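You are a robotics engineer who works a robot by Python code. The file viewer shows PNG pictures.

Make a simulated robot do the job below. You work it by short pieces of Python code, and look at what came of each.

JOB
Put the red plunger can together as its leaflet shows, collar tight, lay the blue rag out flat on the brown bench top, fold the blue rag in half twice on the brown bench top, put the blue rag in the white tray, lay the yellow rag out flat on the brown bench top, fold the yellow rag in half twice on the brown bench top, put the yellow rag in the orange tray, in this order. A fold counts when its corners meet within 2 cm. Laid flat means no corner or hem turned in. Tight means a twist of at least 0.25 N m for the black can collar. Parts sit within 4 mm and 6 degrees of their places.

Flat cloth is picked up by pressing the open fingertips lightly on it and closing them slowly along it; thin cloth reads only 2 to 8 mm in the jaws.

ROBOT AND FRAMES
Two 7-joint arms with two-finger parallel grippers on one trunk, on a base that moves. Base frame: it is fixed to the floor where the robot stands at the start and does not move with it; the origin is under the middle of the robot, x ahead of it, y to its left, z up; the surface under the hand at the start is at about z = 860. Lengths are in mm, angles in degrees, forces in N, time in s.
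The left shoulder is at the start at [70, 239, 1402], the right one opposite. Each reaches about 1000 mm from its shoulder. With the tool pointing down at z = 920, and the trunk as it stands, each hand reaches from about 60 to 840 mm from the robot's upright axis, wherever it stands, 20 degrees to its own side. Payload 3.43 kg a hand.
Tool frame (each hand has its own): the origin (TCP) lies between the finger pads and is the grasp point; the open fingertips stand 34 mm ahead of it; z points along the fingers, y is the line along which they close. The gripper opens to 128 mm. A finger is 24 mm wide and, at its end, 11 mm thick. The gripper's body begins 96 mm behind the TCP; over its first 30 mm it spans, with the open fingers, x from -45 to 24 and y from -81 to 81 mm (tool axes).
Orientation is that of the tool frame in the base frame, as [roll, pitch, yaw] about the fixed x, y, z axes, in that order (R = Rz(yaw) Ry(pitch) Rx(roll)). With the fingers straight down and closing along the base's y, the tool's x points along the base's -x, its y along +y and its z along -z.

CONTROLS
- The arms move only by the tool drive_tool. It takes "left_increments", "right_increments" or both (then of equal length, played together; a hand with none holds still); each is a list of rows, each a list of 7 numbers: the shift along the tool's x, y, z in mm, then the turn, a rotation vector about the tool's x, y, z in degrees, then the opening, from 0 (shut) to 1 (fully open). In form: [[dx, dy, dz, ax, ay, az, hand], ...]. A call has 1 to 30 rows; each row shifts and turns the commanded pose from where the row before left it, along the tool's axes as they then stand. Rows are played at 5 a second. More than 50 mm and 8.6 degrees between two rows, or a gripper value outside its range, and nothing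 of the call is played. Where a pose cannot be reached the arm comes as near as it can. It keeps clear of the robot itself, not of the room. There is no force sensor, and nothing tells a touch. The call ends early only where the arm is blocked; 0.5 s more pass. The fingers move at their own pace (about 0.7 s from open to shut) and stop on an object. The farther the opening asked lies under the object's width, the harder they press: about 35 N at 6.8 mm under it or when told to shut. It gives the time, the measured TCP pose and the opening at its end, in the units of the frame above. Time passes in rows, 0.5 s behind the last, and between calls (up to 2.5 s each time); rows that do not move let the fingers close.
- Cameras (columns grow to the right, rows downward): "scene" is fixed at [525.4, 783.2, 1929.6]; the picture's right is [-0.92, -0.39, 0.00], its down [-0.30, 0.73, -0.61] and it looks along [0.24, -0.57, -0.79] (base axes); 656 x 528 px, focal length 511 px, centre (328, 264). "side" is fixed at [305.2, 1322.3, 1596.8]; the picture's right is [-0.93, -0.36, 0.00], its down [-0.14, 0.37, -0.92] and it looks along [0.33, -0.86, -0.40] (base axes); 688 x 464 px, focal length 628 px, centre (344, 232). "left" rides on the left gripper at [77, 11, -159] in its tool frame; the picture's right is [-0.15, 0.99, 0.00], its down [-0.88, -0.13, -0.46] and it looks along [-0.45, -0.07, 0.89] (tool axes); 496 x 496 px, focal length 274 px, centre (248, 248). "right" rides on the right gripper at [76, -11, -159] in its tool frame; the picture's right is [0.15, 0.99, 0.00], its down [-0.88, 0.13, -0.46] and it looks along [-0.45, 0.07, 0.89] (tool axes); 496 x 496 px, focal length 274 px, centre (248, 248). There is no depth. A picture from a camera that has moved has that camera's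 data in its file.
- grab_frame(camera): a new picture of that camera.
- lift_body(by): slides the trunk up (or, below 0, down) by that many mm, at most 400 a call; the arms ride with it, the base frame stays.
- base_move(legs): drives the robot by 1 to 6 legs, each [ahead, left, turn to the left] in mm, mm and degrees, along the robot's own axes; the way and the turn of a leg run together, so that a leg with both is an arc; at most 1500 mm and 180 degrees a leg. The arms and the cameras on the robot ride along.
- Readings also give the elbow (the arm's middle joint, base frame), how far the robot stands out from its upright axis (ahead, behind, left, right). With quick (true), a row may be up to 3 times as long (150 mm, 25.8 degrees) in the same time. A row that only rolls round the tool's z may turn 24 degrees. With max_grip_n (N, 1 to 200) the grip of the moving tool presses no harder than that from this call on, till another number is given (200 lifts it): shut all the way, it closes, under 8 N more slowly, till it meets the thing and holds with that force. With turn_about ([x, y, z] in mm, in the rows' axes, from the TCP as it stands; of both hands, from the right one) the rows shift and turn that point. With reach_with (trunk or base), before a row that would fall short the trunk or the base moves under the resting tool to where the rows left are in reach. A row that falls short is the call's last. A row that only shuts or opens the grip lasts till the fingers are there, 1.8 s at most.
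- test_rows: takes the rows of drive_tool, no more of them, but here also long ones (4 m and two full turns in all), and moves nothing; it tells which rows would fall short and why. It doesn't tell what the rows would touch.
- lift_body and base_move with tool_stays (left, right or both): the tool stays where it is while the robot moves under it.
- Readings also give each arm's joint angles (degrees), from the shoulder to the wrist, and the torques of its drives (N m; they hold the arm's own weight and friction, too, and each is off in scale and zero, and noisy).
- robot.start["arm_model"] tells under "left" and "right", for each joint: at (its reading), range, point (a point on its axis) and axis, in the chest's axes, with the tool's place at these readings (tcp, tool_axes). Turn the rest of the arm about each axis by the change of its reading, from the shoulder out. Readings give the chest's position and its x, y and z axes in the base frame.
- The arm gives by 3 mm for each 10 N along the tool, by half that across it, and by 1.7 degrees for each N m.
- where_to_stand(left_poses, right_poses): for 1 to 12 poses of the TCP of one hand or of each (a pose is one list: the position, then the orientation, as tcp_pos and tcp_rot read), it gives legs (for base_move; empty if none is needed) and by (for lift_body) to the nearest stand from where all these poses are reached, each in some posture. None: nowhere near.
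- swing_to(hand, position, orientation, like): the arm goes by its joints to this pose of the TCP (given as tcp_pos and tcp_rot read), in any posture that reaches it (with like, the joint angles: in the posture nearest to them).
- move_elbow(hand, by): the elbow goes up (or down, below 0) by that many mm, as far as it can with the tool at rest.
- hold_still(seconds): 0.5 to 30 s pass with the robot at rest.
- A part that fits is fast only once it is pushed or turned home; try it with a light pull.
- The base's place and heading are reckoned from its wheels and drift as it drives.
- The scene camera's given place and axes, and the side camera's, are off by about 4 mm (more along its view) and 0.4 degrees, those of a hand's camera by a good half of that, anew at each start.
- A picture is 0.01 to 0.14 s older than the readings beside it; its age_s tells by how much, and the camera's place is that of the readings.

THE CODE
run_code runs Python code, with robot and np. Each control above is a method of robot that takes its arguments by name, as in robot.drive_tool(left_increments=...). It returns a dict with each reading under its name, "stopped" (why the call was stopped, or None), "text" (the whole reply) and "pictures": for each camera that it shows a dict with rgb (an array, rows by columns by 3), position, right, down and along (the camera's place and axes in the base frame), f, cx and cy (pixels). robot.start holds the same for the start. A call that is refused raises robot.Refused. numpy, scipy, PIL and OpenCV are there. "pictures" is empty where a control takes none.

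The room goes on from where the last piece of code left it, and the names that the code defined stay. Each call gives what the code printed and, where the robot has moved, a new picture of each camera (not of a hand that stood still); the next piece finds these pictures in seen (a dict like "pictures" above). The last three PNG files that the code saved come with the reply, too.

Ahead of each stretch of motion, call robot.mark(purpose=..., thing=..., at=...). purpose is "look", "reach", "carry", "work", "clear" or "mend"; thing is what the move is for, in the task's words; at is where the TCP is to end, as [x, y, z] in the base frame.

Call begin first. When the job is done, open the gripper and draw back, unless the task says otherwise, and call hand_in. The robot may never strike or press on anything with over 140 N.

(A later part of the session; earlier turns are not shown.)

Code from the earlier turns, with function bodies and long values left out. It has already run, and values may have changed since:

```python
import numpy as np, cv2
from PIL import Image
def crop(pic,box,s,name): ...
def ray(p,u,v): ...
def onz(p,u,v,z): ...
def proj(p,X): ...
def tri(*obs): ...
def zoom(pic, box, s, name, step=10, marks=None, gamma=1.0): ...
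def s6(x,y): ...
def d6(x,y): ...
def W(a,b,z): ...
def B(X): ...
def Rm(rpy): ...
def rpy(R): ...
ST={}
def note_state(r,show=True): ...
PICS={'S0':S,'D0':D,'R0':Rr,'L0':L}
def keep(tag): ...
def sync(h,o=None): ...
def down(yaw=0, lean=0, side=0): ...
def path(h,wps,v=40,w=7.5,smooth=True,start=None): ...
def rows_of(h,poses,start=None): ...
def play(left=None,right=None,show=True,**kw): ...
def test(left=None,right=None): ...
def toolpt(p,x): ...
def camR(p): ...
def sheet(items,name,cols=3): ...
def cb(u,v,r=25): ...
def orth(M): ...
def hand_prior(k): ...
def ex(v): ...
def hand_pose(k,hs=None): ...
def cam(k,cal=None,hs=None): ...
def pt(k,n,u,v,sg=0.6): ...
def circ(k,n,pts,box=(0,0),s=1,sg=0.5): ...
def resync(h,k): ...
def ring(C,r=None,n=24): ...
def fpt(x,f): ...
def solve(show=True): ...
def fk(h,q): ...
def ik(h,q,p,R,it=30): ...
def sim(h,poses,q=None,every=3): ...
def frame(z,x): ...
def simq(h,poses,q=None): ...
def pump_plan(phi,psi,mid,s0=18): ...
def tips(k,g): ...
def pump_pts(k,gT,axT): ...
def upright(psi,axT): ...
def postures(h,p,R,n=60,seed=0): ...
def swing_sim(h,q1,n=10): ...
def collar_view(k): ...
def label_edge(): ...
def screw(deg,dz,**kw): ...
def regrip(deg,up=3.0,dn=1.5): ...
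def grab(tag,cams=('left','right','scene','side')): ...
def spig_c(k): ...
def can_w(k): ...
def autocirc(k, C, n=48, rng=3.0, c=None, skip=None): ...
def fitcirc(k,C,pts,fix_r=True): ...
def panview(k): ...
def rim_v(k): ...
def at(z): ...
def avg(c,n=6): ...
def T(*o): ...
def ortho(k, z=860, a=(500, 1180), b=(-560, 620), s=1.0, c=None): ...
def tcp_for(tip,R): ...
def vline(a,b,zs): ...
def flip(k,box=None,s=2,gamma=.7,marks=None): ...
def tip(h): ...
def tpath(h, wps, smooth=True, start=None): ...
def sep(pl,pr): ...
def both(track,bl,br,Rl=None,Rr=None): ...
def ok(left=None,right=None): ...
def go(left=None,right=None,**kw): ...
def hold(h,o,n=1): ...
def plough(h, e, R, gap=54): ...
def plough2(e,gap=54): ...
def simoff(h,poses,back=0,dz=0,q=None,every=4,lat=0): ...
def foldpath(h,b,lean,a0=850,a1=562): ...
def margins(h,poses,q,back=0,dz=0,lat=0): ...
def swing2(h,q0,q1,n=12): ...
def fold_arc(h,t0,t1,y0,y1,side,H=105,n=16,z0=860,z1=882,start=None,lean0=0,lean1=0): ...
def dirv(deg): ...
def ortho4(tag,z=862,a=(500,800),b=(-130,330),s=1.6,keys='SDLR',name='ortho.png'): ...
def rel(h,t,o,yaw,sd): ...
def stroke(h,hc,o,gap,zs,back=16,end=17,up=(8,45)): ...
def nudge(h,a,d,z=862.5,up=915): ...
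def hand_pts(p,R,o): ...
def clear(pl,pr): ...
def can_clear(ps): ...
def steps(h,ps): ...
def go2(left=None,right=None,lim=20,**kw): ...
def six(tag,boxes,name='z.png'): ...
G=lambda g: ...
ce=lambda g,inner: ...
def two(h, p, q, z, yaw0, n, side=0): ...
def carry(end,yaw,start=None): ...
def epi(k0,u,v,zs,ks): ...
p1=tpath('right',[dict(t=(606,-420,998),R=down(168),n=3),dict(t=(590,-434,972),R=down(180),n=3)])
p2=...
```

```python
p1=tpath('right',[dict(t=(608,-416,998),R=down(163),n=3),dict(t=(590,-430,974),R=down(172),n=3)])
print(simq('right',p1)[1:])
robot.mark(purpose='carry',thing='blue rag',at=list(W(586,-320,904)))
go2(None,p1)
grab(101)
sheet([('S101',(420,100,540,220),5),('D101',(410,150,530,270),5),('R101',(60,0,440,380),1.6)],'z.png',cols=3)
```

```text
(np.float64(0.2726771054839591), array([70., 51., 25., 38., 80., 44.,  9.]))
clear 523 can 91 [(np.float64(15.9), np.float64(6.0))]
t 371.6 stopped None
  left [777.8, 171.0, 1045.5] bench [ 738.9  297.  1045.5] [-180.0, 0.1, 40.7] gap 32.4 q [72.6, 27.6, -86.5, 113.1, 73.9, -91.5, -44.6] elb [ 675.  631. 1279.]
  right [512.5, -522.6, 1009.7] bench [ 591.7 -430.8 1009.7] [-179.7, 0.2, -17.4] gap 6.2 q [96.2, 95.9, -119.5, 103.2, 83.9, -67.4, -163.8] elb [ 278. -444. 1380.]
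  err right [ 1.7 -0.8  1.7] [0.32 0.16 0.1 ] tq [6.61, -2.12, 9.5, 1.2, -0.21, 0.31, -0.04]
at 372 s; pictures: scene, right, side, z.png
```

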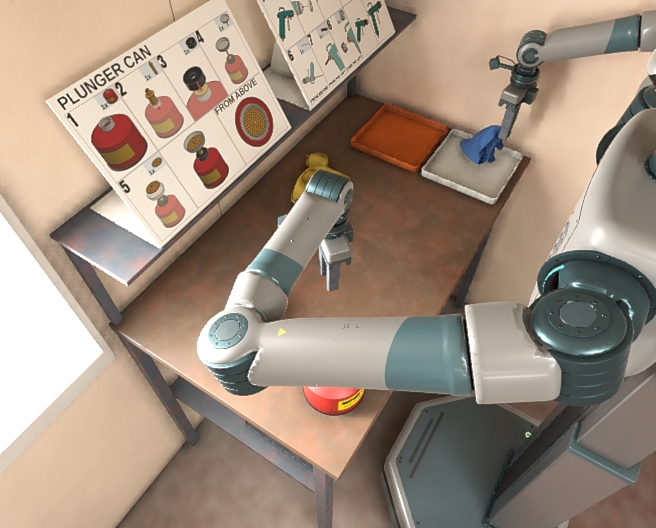

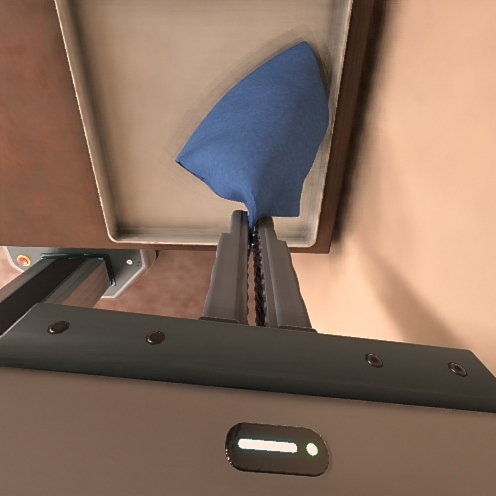

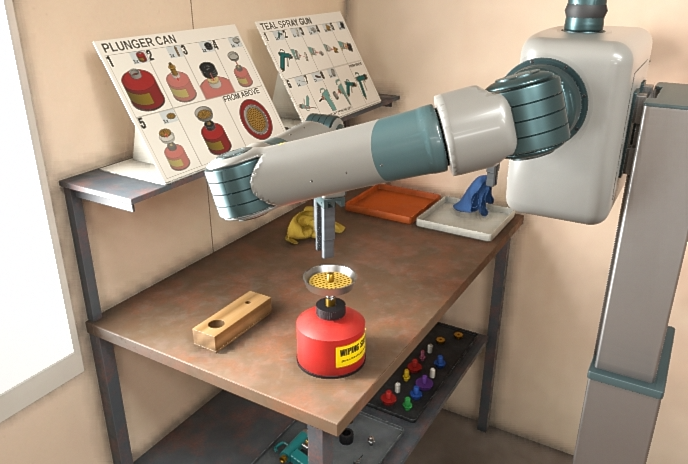

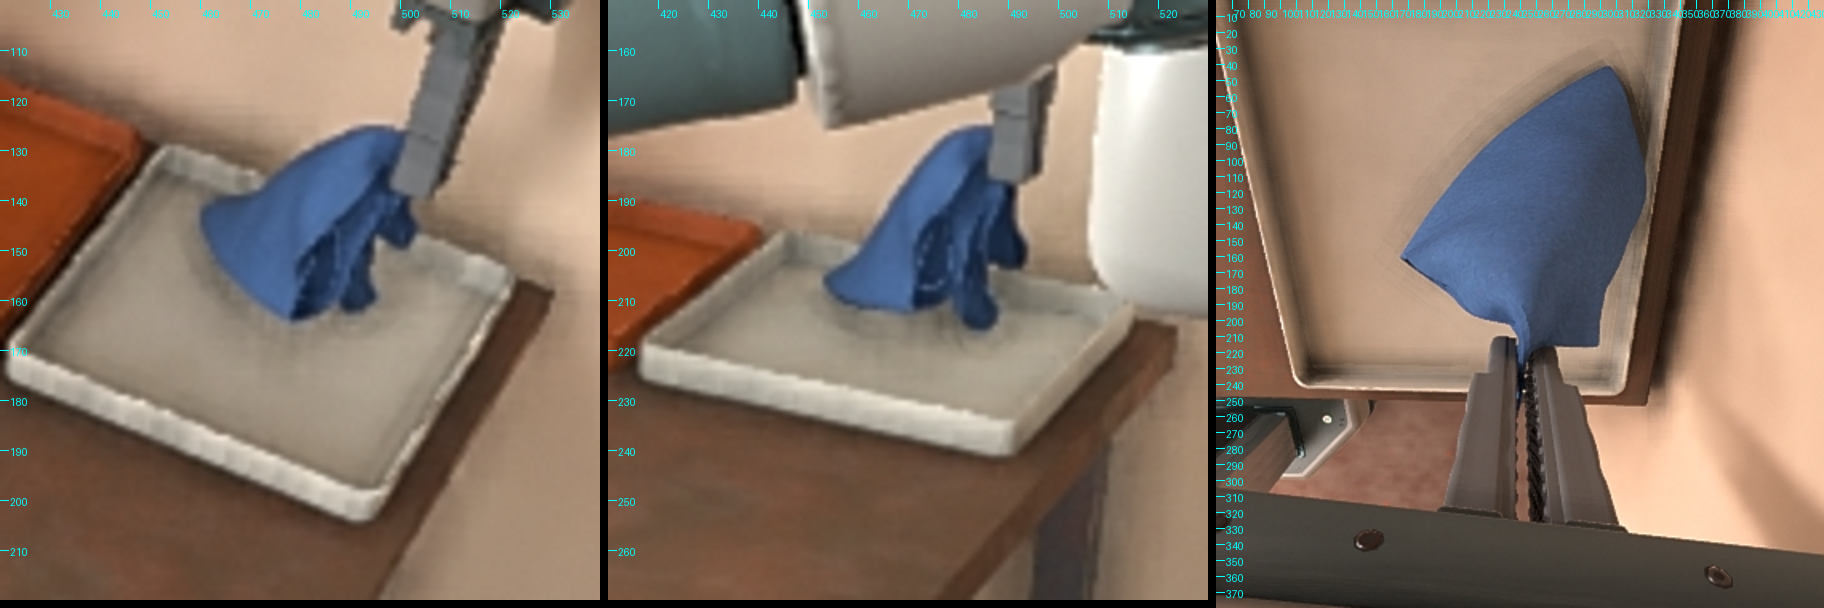

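```python
print('A1',T(('S101',491.5,162),('D101',484,216)))
print('A2',T(('S101',500.5,149.5),('D101',491,203.5)))
print('M',T(('S101',478,164),('D101',471,212)))
print('F',T(('S101',460,143),('D101',453,206),('R101',305,40)))
sheet([('S101',(450,115,515,175),13),('D101',(445,165,510,225),13)],'z.png',cols=2)
```

```text
A1 (array([ 605.1, -434.7,  870.5]), [1.4, 1.4])
A2 (array([ 595. , -461. ,  905.2]), [1.0, 1.0])
M (array([ 628.5, -368.2,  901.6]), [0.3, 0.3])
F (array([ 724.4, -476.4,  865.8]), [1.0, 0.7, 0.6])
at 372 s; pictures: z.png
```

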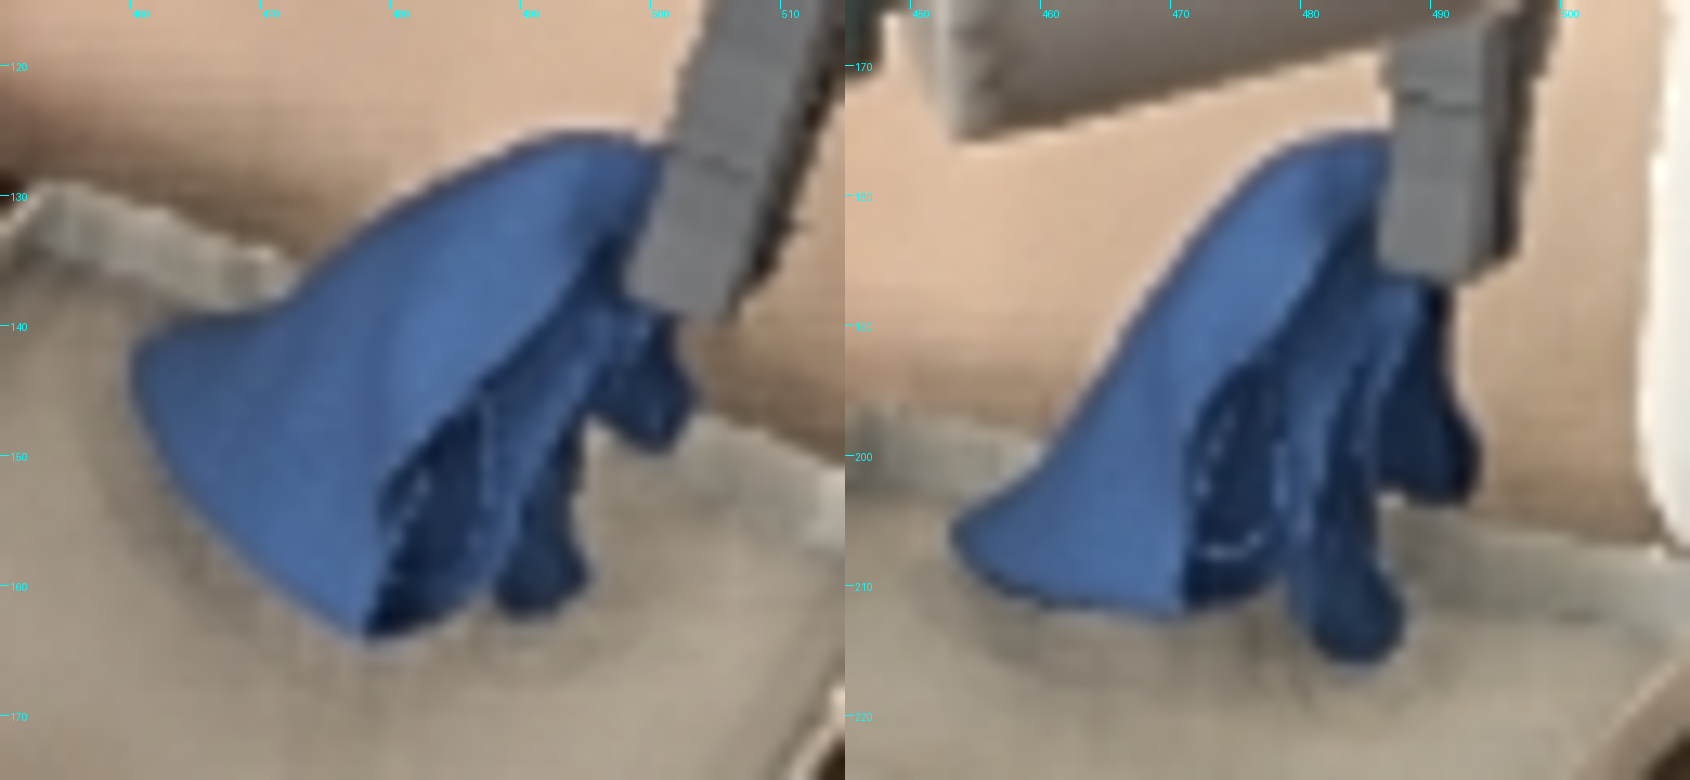

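```python
p2=tpath('right',[dict(t=(589,-428,960),R=down(169),n=2),dict(t=(594,-400,950),R=down(156),n=2),dict(t=(606,-365,940),R=down(142),n=2),dict(t=(612,-338,930),R=down(132),n=2),dict(t=(600,-325,910),R=down(132),n=2),dict(t=(584,-318,890),R=down(134),n=2),dict(t=(579,-315,874),R=down(135),n=2)])
go2(None,p2)
grab(102)
sheet([('S102',(420,100,540,220),5),('D102',(410,150,530,270),5),('R102',(30,0,470,380),1.45)],'z.png',cols=3)
```

```text
clear 470 can 91 [(np.float64(19.2), np.float64(7.0))]
t 375.2 stopped None
  left [777.7, 170.9, 1045.4] bench [ 738.8  296.9 1045.4] [-180.0, 0.1, 40.7] gap 32.4 q [72.6, 27.5, -86.5, 113.2, 73.9, -91.6, -44.6] elb [ 675.  631. 1279.]
  right [519.0, -407.7, 910.3] bench [ 579.2 -316.4  910.3] [179.9, 0.4, -54.7] gap 6.1 q [81.6, 84.7, -125.5, 113.0, 68.8, -50.8, -99.1] elb [ 355. -440. 1370.]
  err right [ 0.2 -1.4  2.3] [ 0.21  0.35 -0.2 ] tq [9.22, 4.97, 6.36, 2.35, -0.21, 0.35, 0.04]
at 375 s; pictures: scene, right, side, z.png
```

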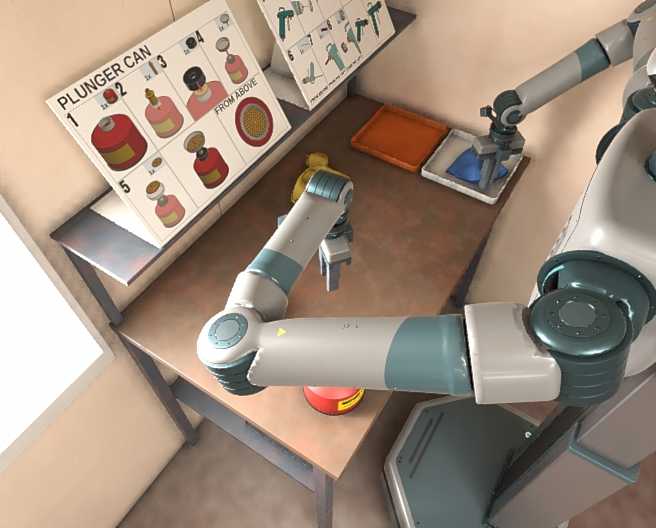

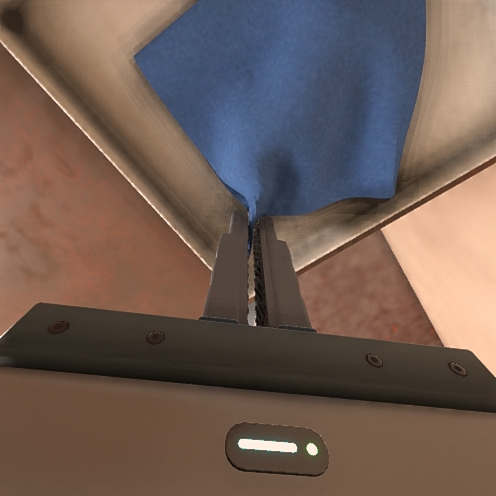

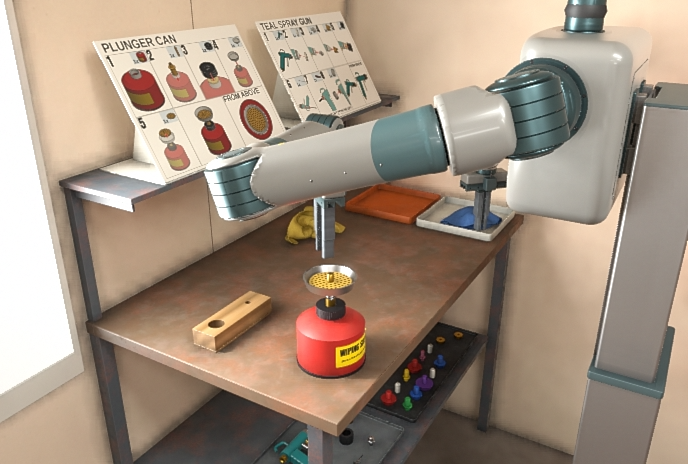

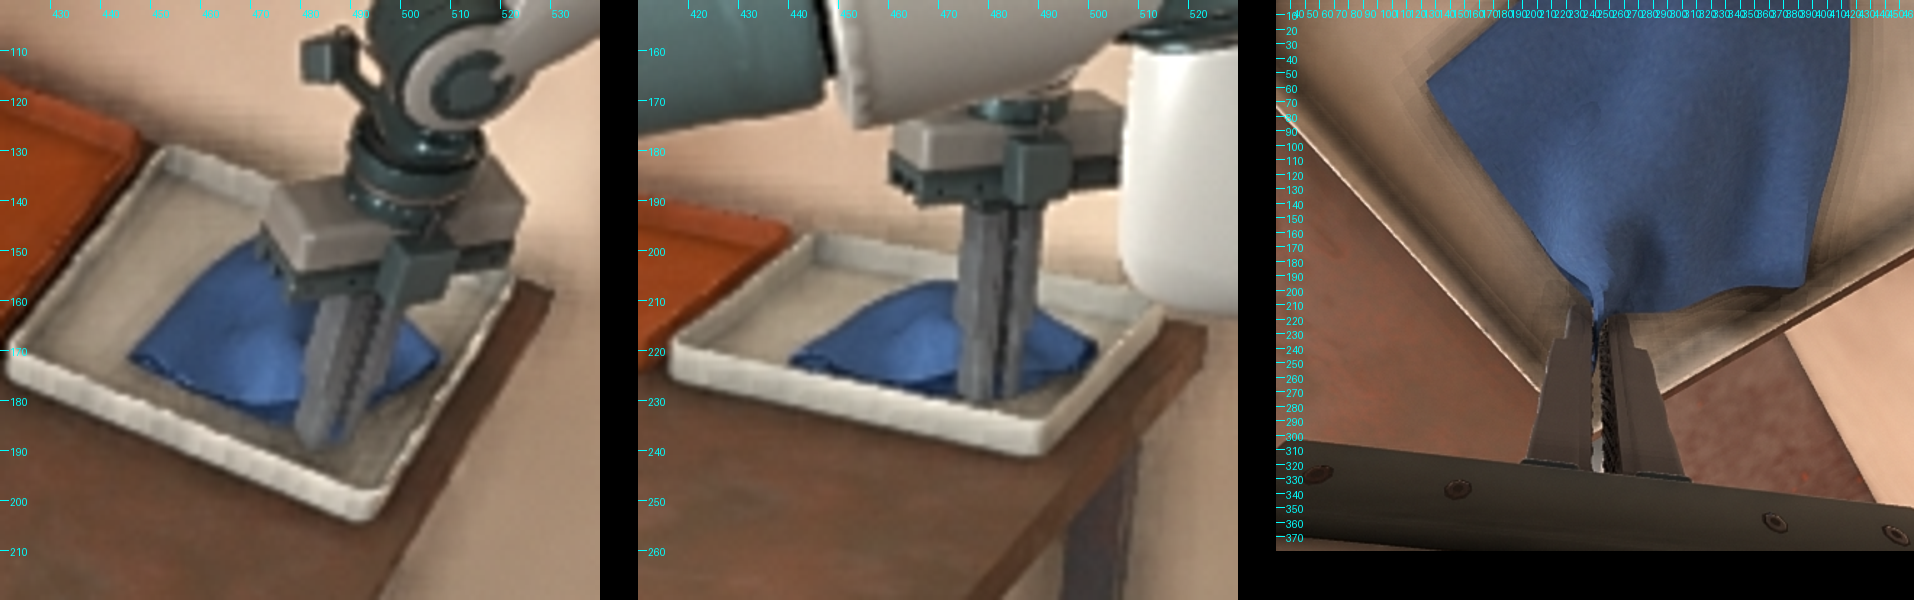

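```python
sheet([('S102',(440,140,515,200),12),('D102',(432,195,507,240),12)],'z.png',cols=2)
ortho4(102,z=868,a=(520,790),b=(-520,-260),s=3,keys='SR')
print('M',T(('S102',445.5,171.5),('D102',440,222),('R102',134,57)))
print('A',T(('S102',508,171),('D102',502,219),('R102',393,198)))
```

```text
M (array([ 707.5, -323. ,  868.8]), [0.3, 0.4, 0.4])
A (array([ 543. , -407.3,  883.7]), [1.8, 1.1, 1.6])
at 375 s; pictures: z.png, ortho.png
```

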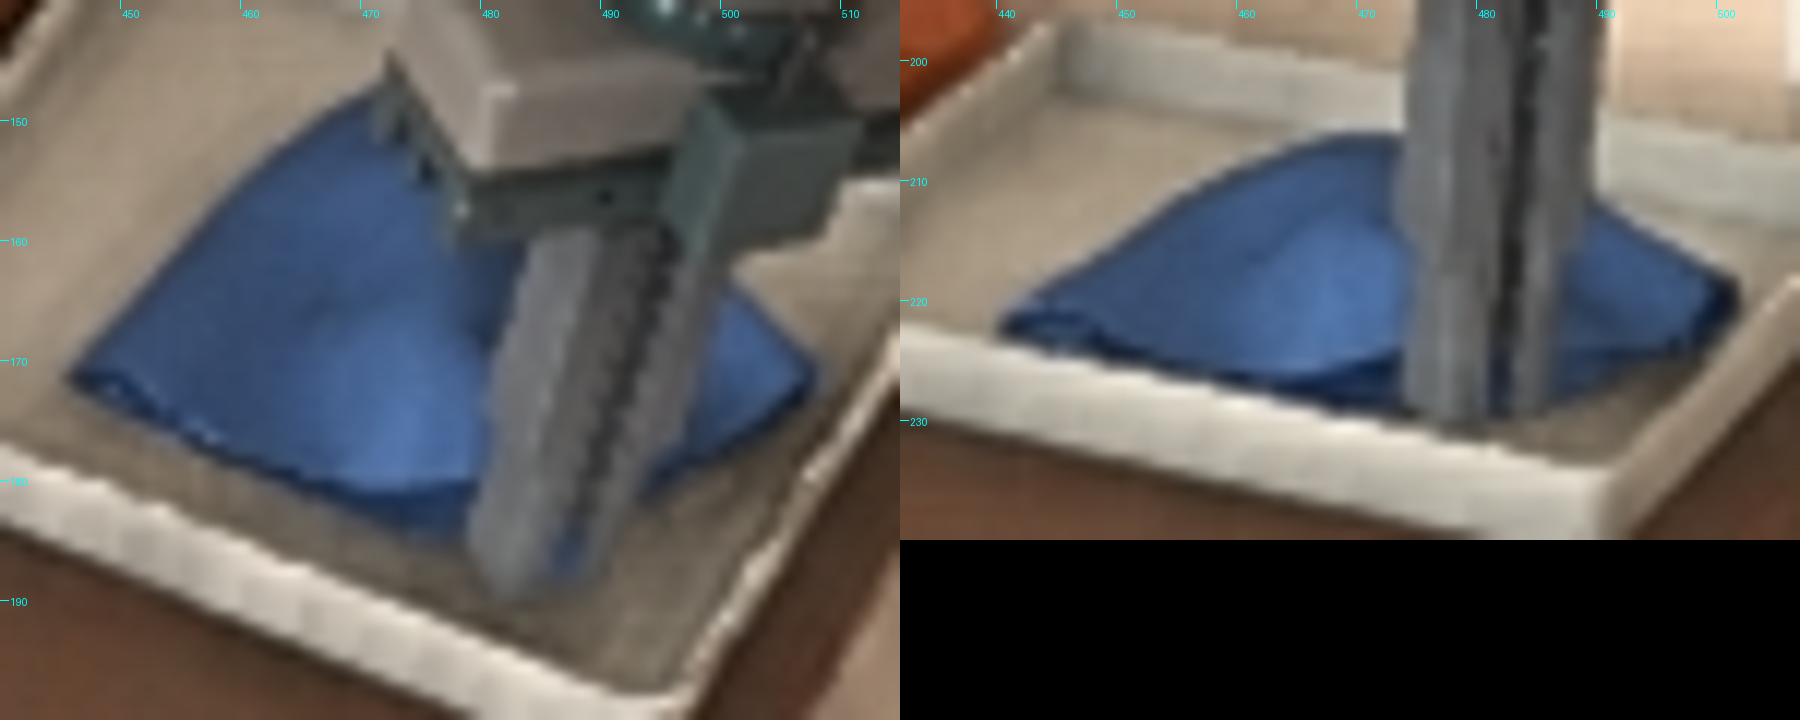

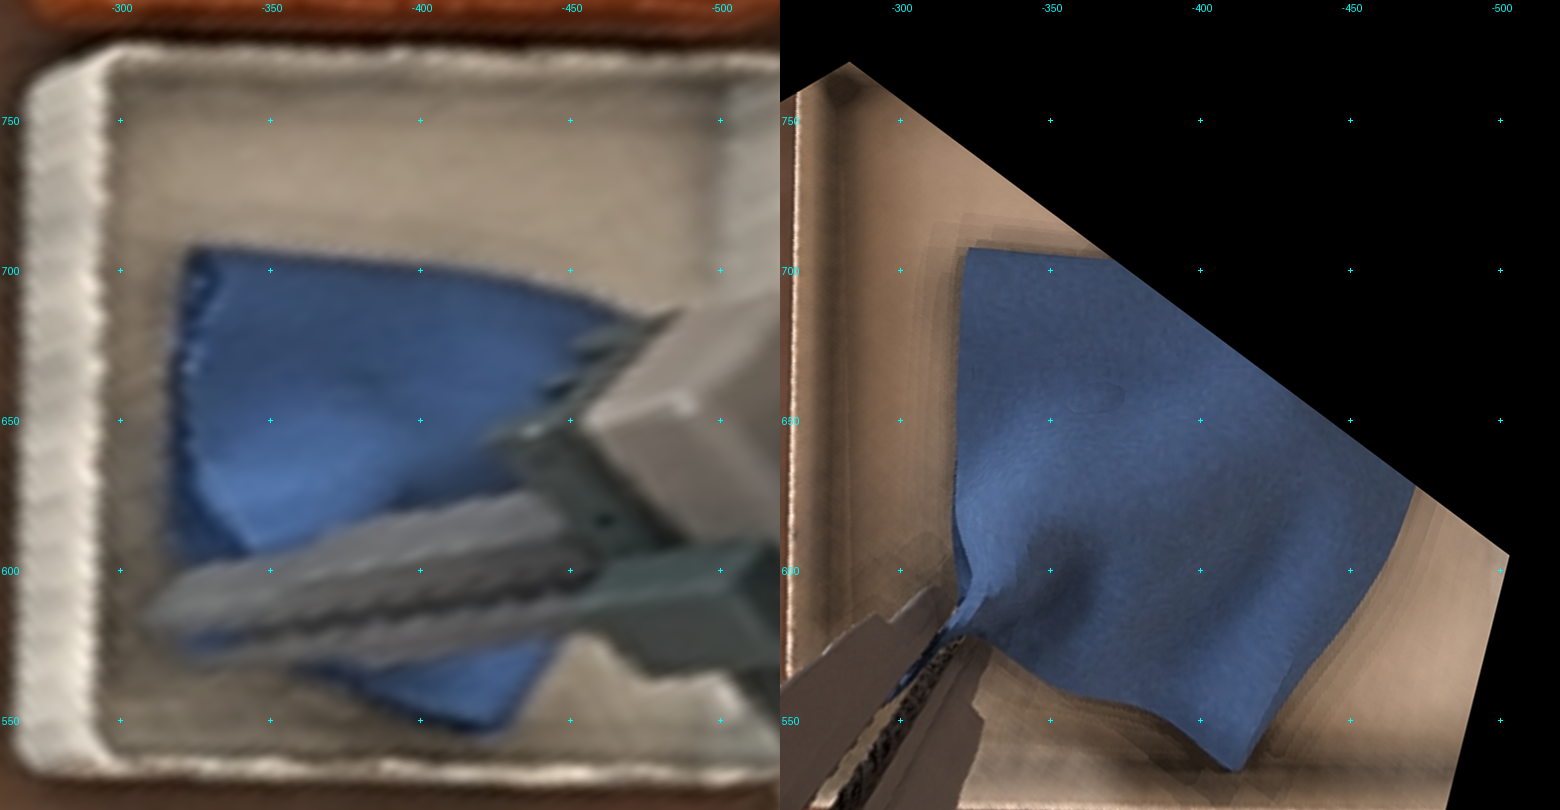

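```python
for k,pts in(('R96',[(411,178,872),(105,92,868)]),('R102',[(393,198,880),(134,57,868)])):
    t=B(PICS[k]['tcp']+34*PICS[k]['Rt'][:,2])
    for u,v,z in pts:
        X=B(onz(cam(k),u,v,z));d=X-t;print(k,X,np.linalg.norm(d[:2]).round(),np.degrees(np.arctan2(d[1],d[0])).round())
o=Image.new('RGB',(1800,900))
o.paste(ortho('S94',866,a=(540,840),b=(-130,170),s=3),(0,0));o.paste(ortho('S96',866,a=(540,840),b=(-130,170),s=3),(900,0));o.save('z.png')
sheet([('D94',(350,230,460,300),8),('L94',(0,0,496,496),1.5)],'z2.png',cols=2)
```

```text
R96 [725.1 -80.5 872. ] 112.0 -3.0
R96 [569.1  41.2 868. ] 123.0 111.0
R102 [ 539.1 -408.8  880. ] 101.0 -113.0
R102 [ 707.3 -322.8  868. ] 128.0 -3.0
at 375 s; pictures: z.png, z2.png
```

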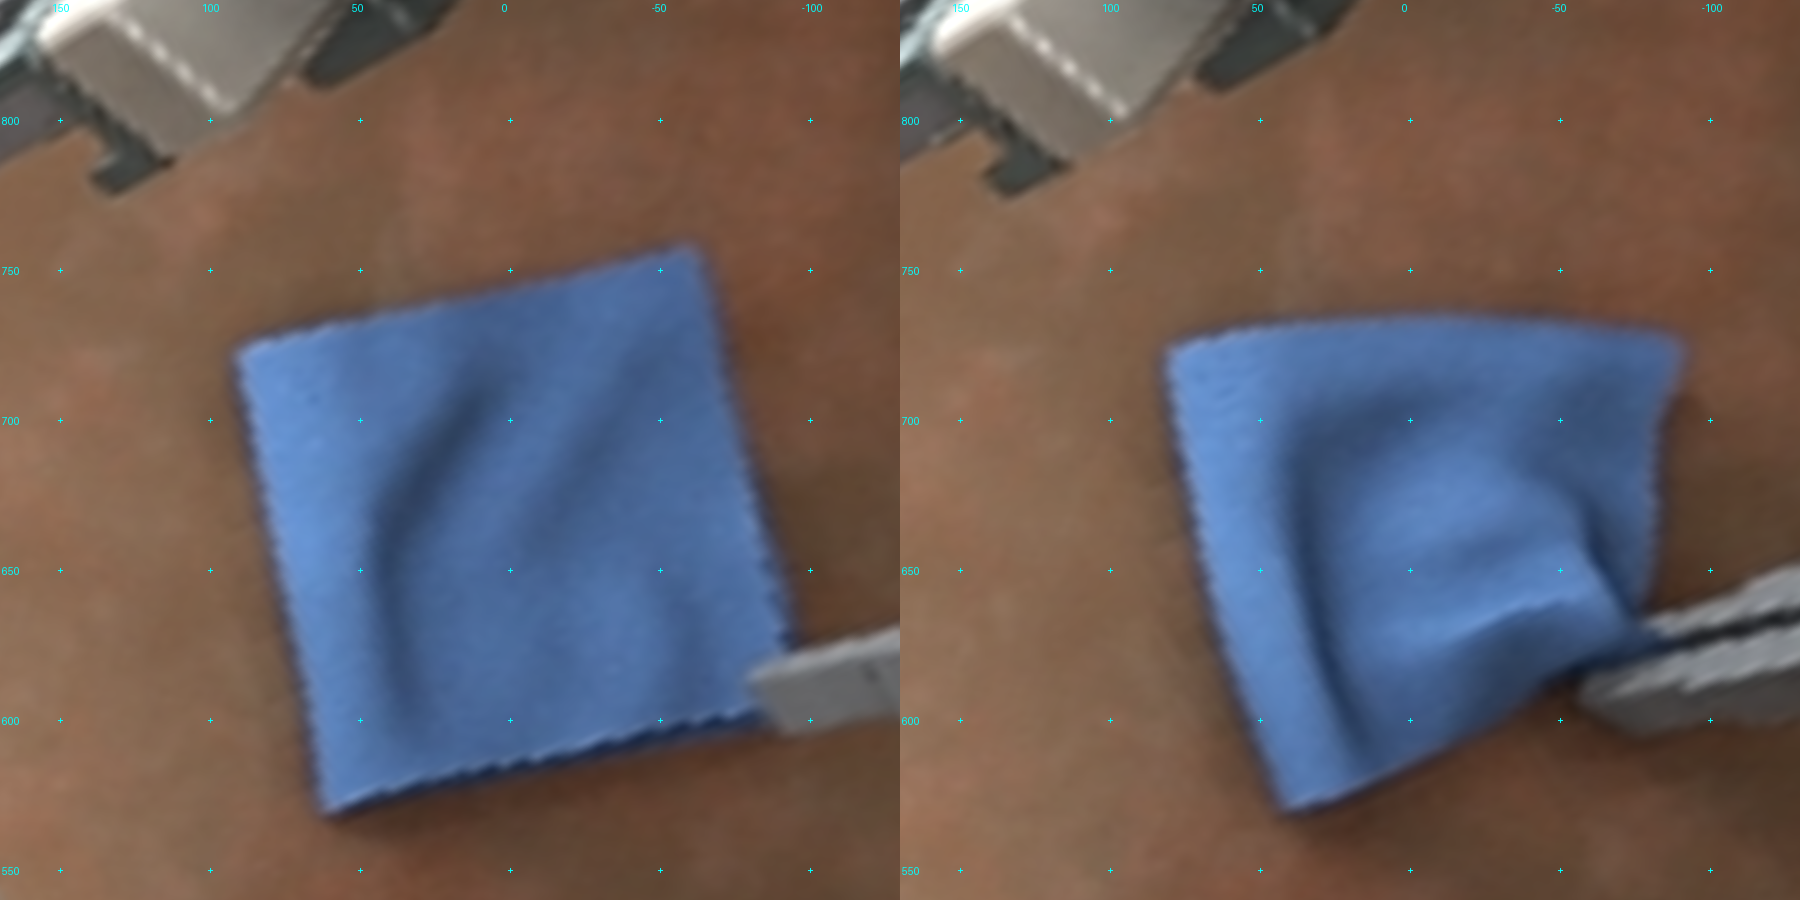

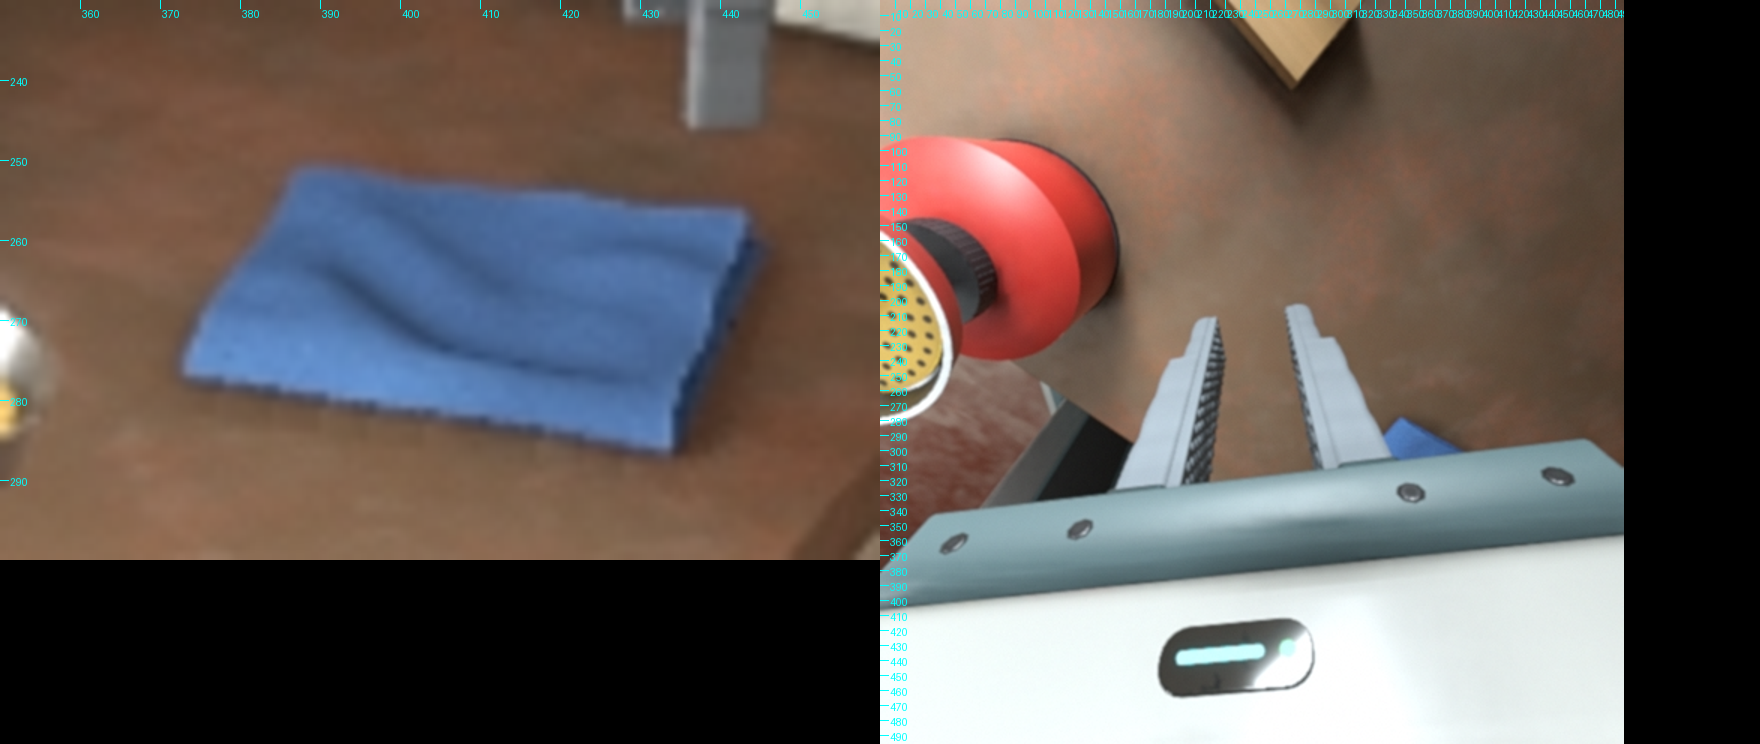

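```python
p=tpath('right',[dict(t=(588,-319,872),R=down(140),n=2),dict(t=(594,-322,867),R=down(143),n=2)])
go2(None,p)
robot.mark(purpose='clear',thing='blue rag',at=list(W(594,-322,990)))
p=tpath('right',[dict(t=(594,-322,866),o=.18,n=2),dict(t=(593,-321,867),o=.34,n=2),dict(t=(590,-318,900),n=3),dict(t=(610,-315,950),R=down(146),n=2)])
go2(None,p)
grab(103)
sheet([('S103',(420,100,540,220),5),('D103',(410,150,530,270),5),('R103',(90,0,430,300),1.9)],'z.png',cols=3)
```

```text
clear 471 can 91 [(np.float64(5.0), np.float64(2.5))]
t 376.6 stopped None
  left [777.6, 171.1, 1045.5] bench [ 738.7  297.1 1045.5] [-180.0, 0.1, 40.7] gap 32.4 q [72.6, 27.5, -86.5, 113.2, 73.9, -91.6, -44.6] elb [ 675.  631. 1279.]
  right [533.1, -416.0, 903.0] bench [ 594.4 -322.3  903. ] [179.9, 0.3, -46.7] gap 6.1 q [81.2, 82.8, -125.2, 109.9, 70.7, -49.8, -108.6] elb [ 368. -435. 1368.]
  err right [ 0.4 -0.3  2. ] [ 0.1  0.3 -0.2] tq [9.88, 4.42, 6.56, 1.03, -0.24, 0.38, -0.02]
clear 459 can 91 [(np.float64(27.0), np.float64(1.5))]
t 380.0 stopped None
  left [777.8, 171.0, 1045.4] bench [ 738.9  297.  1045.4] [-180.0, 0.1, 40.7] gap 32.4 q [72.6, 27.5, -86.5, 113.1, 73.9, -91.6, -44.6] elb [ 675.  631. 1279.]
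  right [548.5, -411.9, 984.1] bench [ 609.  -315.7  984.1] [-180.0, -0.1, -43.2] gap 43.3 q [87.3, 88.0, -117.3, 116.2, 75.4, -63.2, -114.9] elb [ 336. -442. 1378.]
  err right [-1.  -0.7  0.1] [-0.06 -0.08  0.3 ] tq [10.34, 3.07, 8.48, 1.39, -0.09, 0.09, -0.08]
at 380 s; pictures: scene, right, side, z.png
```

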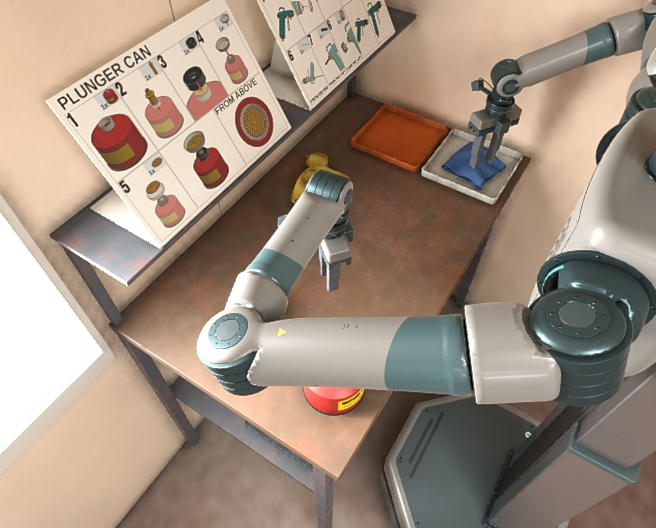

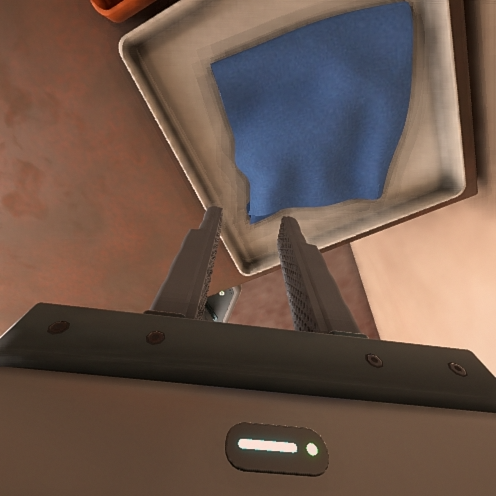

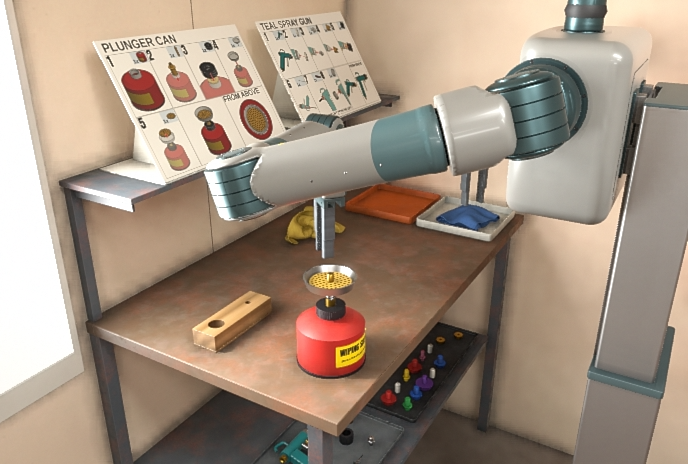

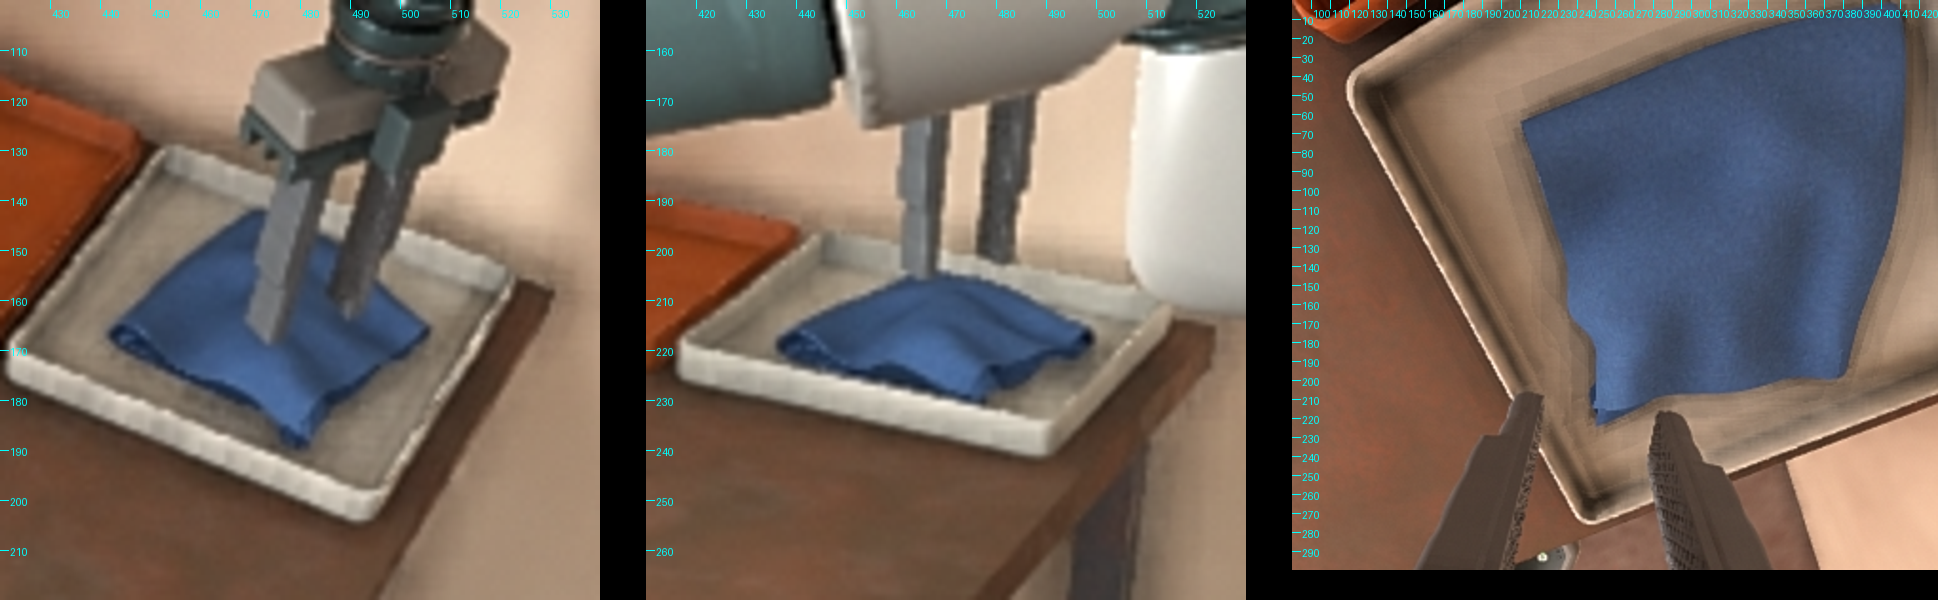

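```python
sheet([('S103',(435,135,515,195),11.5),('D103',(430,195,510,240),11.5)],'z.png',cols=2)
sheet([('R103',(225,165,315,235),10),('R103',(320,140,410,210),10)],'z2.png',cols=2)
ortho4(103,z=872,a=(520,790),b=(-520,-260),s=3,keys='SR')
print('M',T(('S103',441.5,166.5),('D103',436,219),('R103',211,63)))
print('A',T(('S103',506,166),('D103',499.5,217),('R103',383,198)))
print('F',T(('S103',471,141.5),('R103',411,3)))
print('C',T(('S103',480,189),('D103',476,230),('R103',251,224)))
```

```text
M (array([ 725.7, -334.3,  871.2]), [0.8, 0.4, 0.5])
A (array([ 556.8, -432.6,  878.4]), [1.6, 1.2, 2.5])
F (array([ 693.5, -487.2,  876.1]), [0.0, 0.0])
C (array([ 587.1, -303. ,  875.1]), [3.0, 0.9, 3.5])
at 380 s; pictures: z.png, z2.png, ortho.png
```

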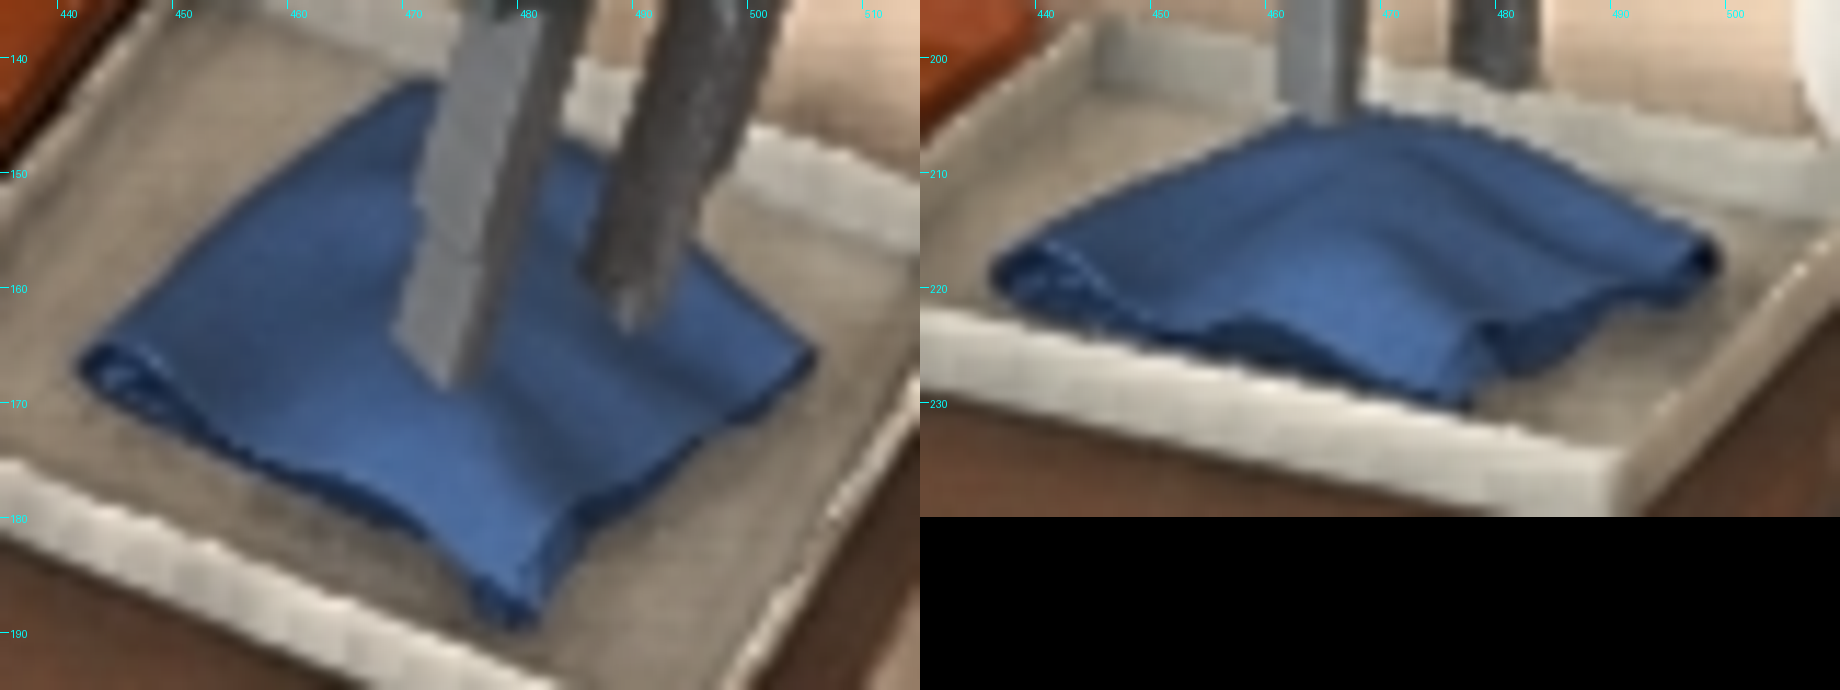

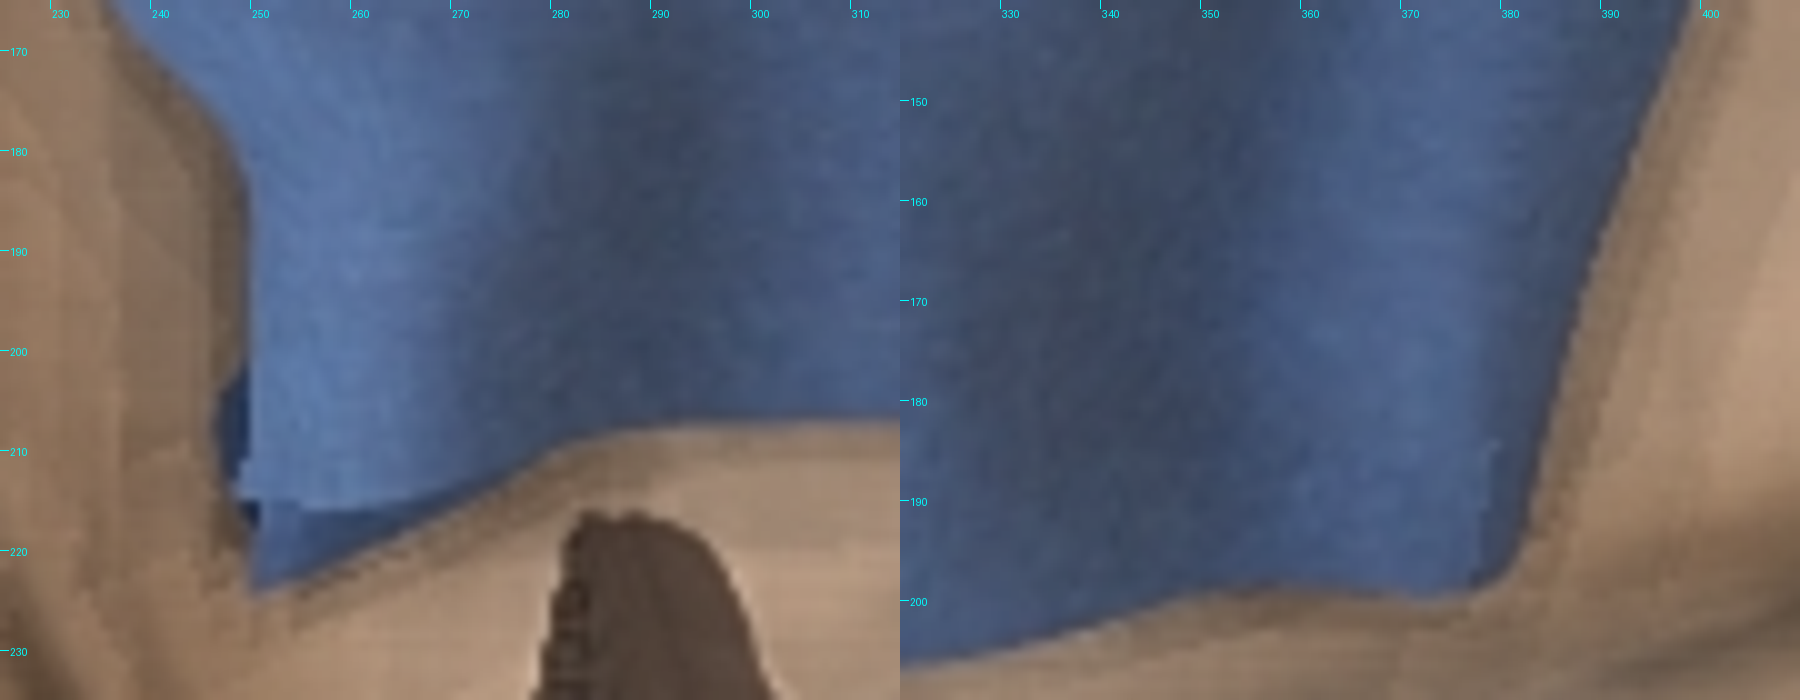

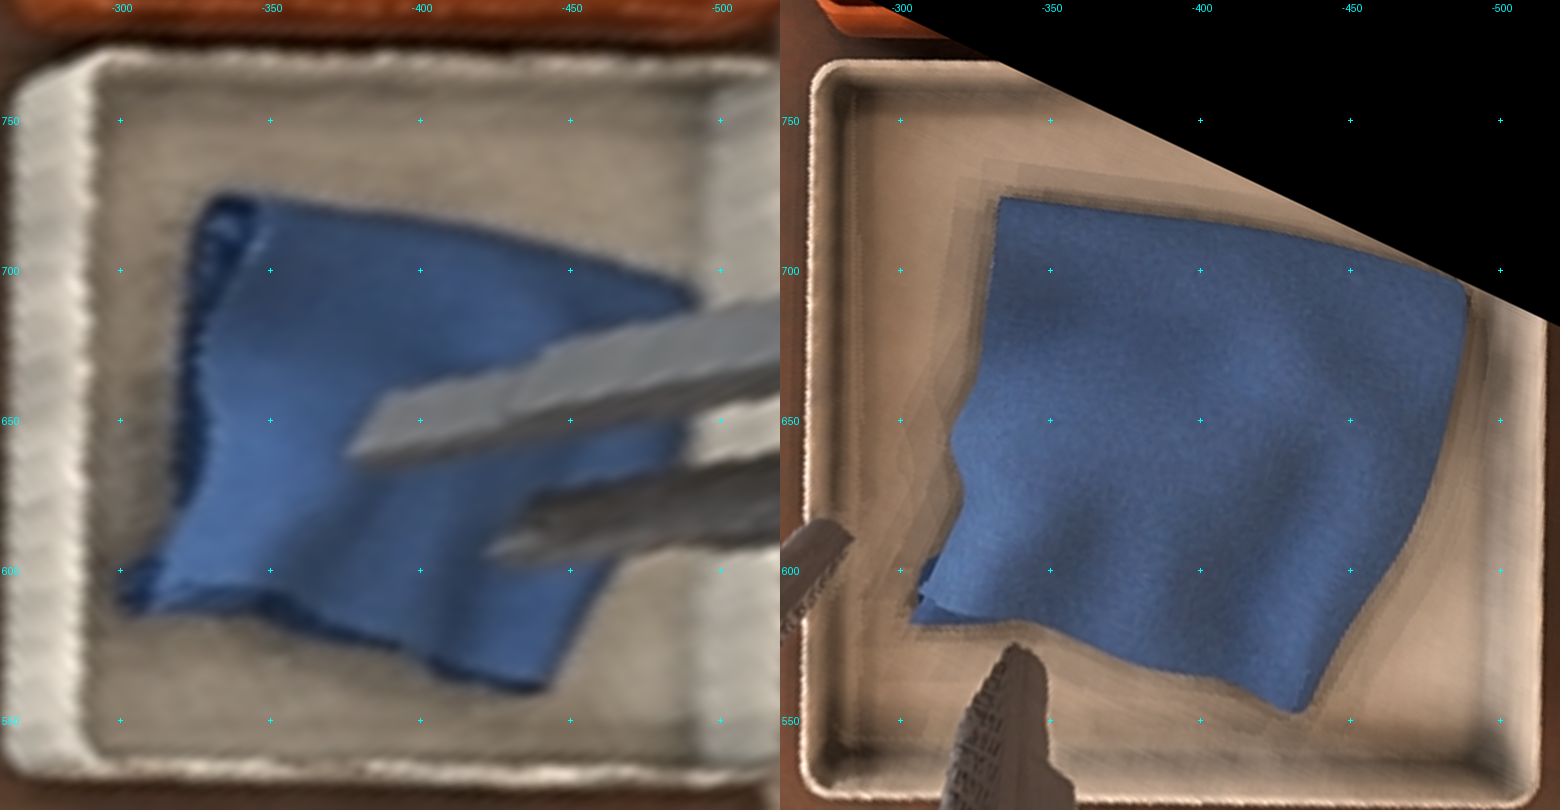

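```python
def epimarks(k0,pts,zs,k):
    return [proj(cam(k),onz(cam(k0),u,v,z)) for u,v in pts for z in zs]
pts=[(411,3),(411,50),(407,110),(395,155),(383,195),(355,199),(320,206),(285,208)]
zs=[865,875,885,895,905]
a=zoom(PICS['D103'],(430,195,510,240),22,None,marks=epimarks('R103',pts,zs,'D103'),gamma=.6);a.save('z.png')
a=zoom(PICS['S103'],(450,135,515,195),20,None,marks=epimarks('R103',pts,zs,'S103'),gamma=.6);a.save('z2.png')
```

```text
at 380 s; pictures: z.png, z2.png
```

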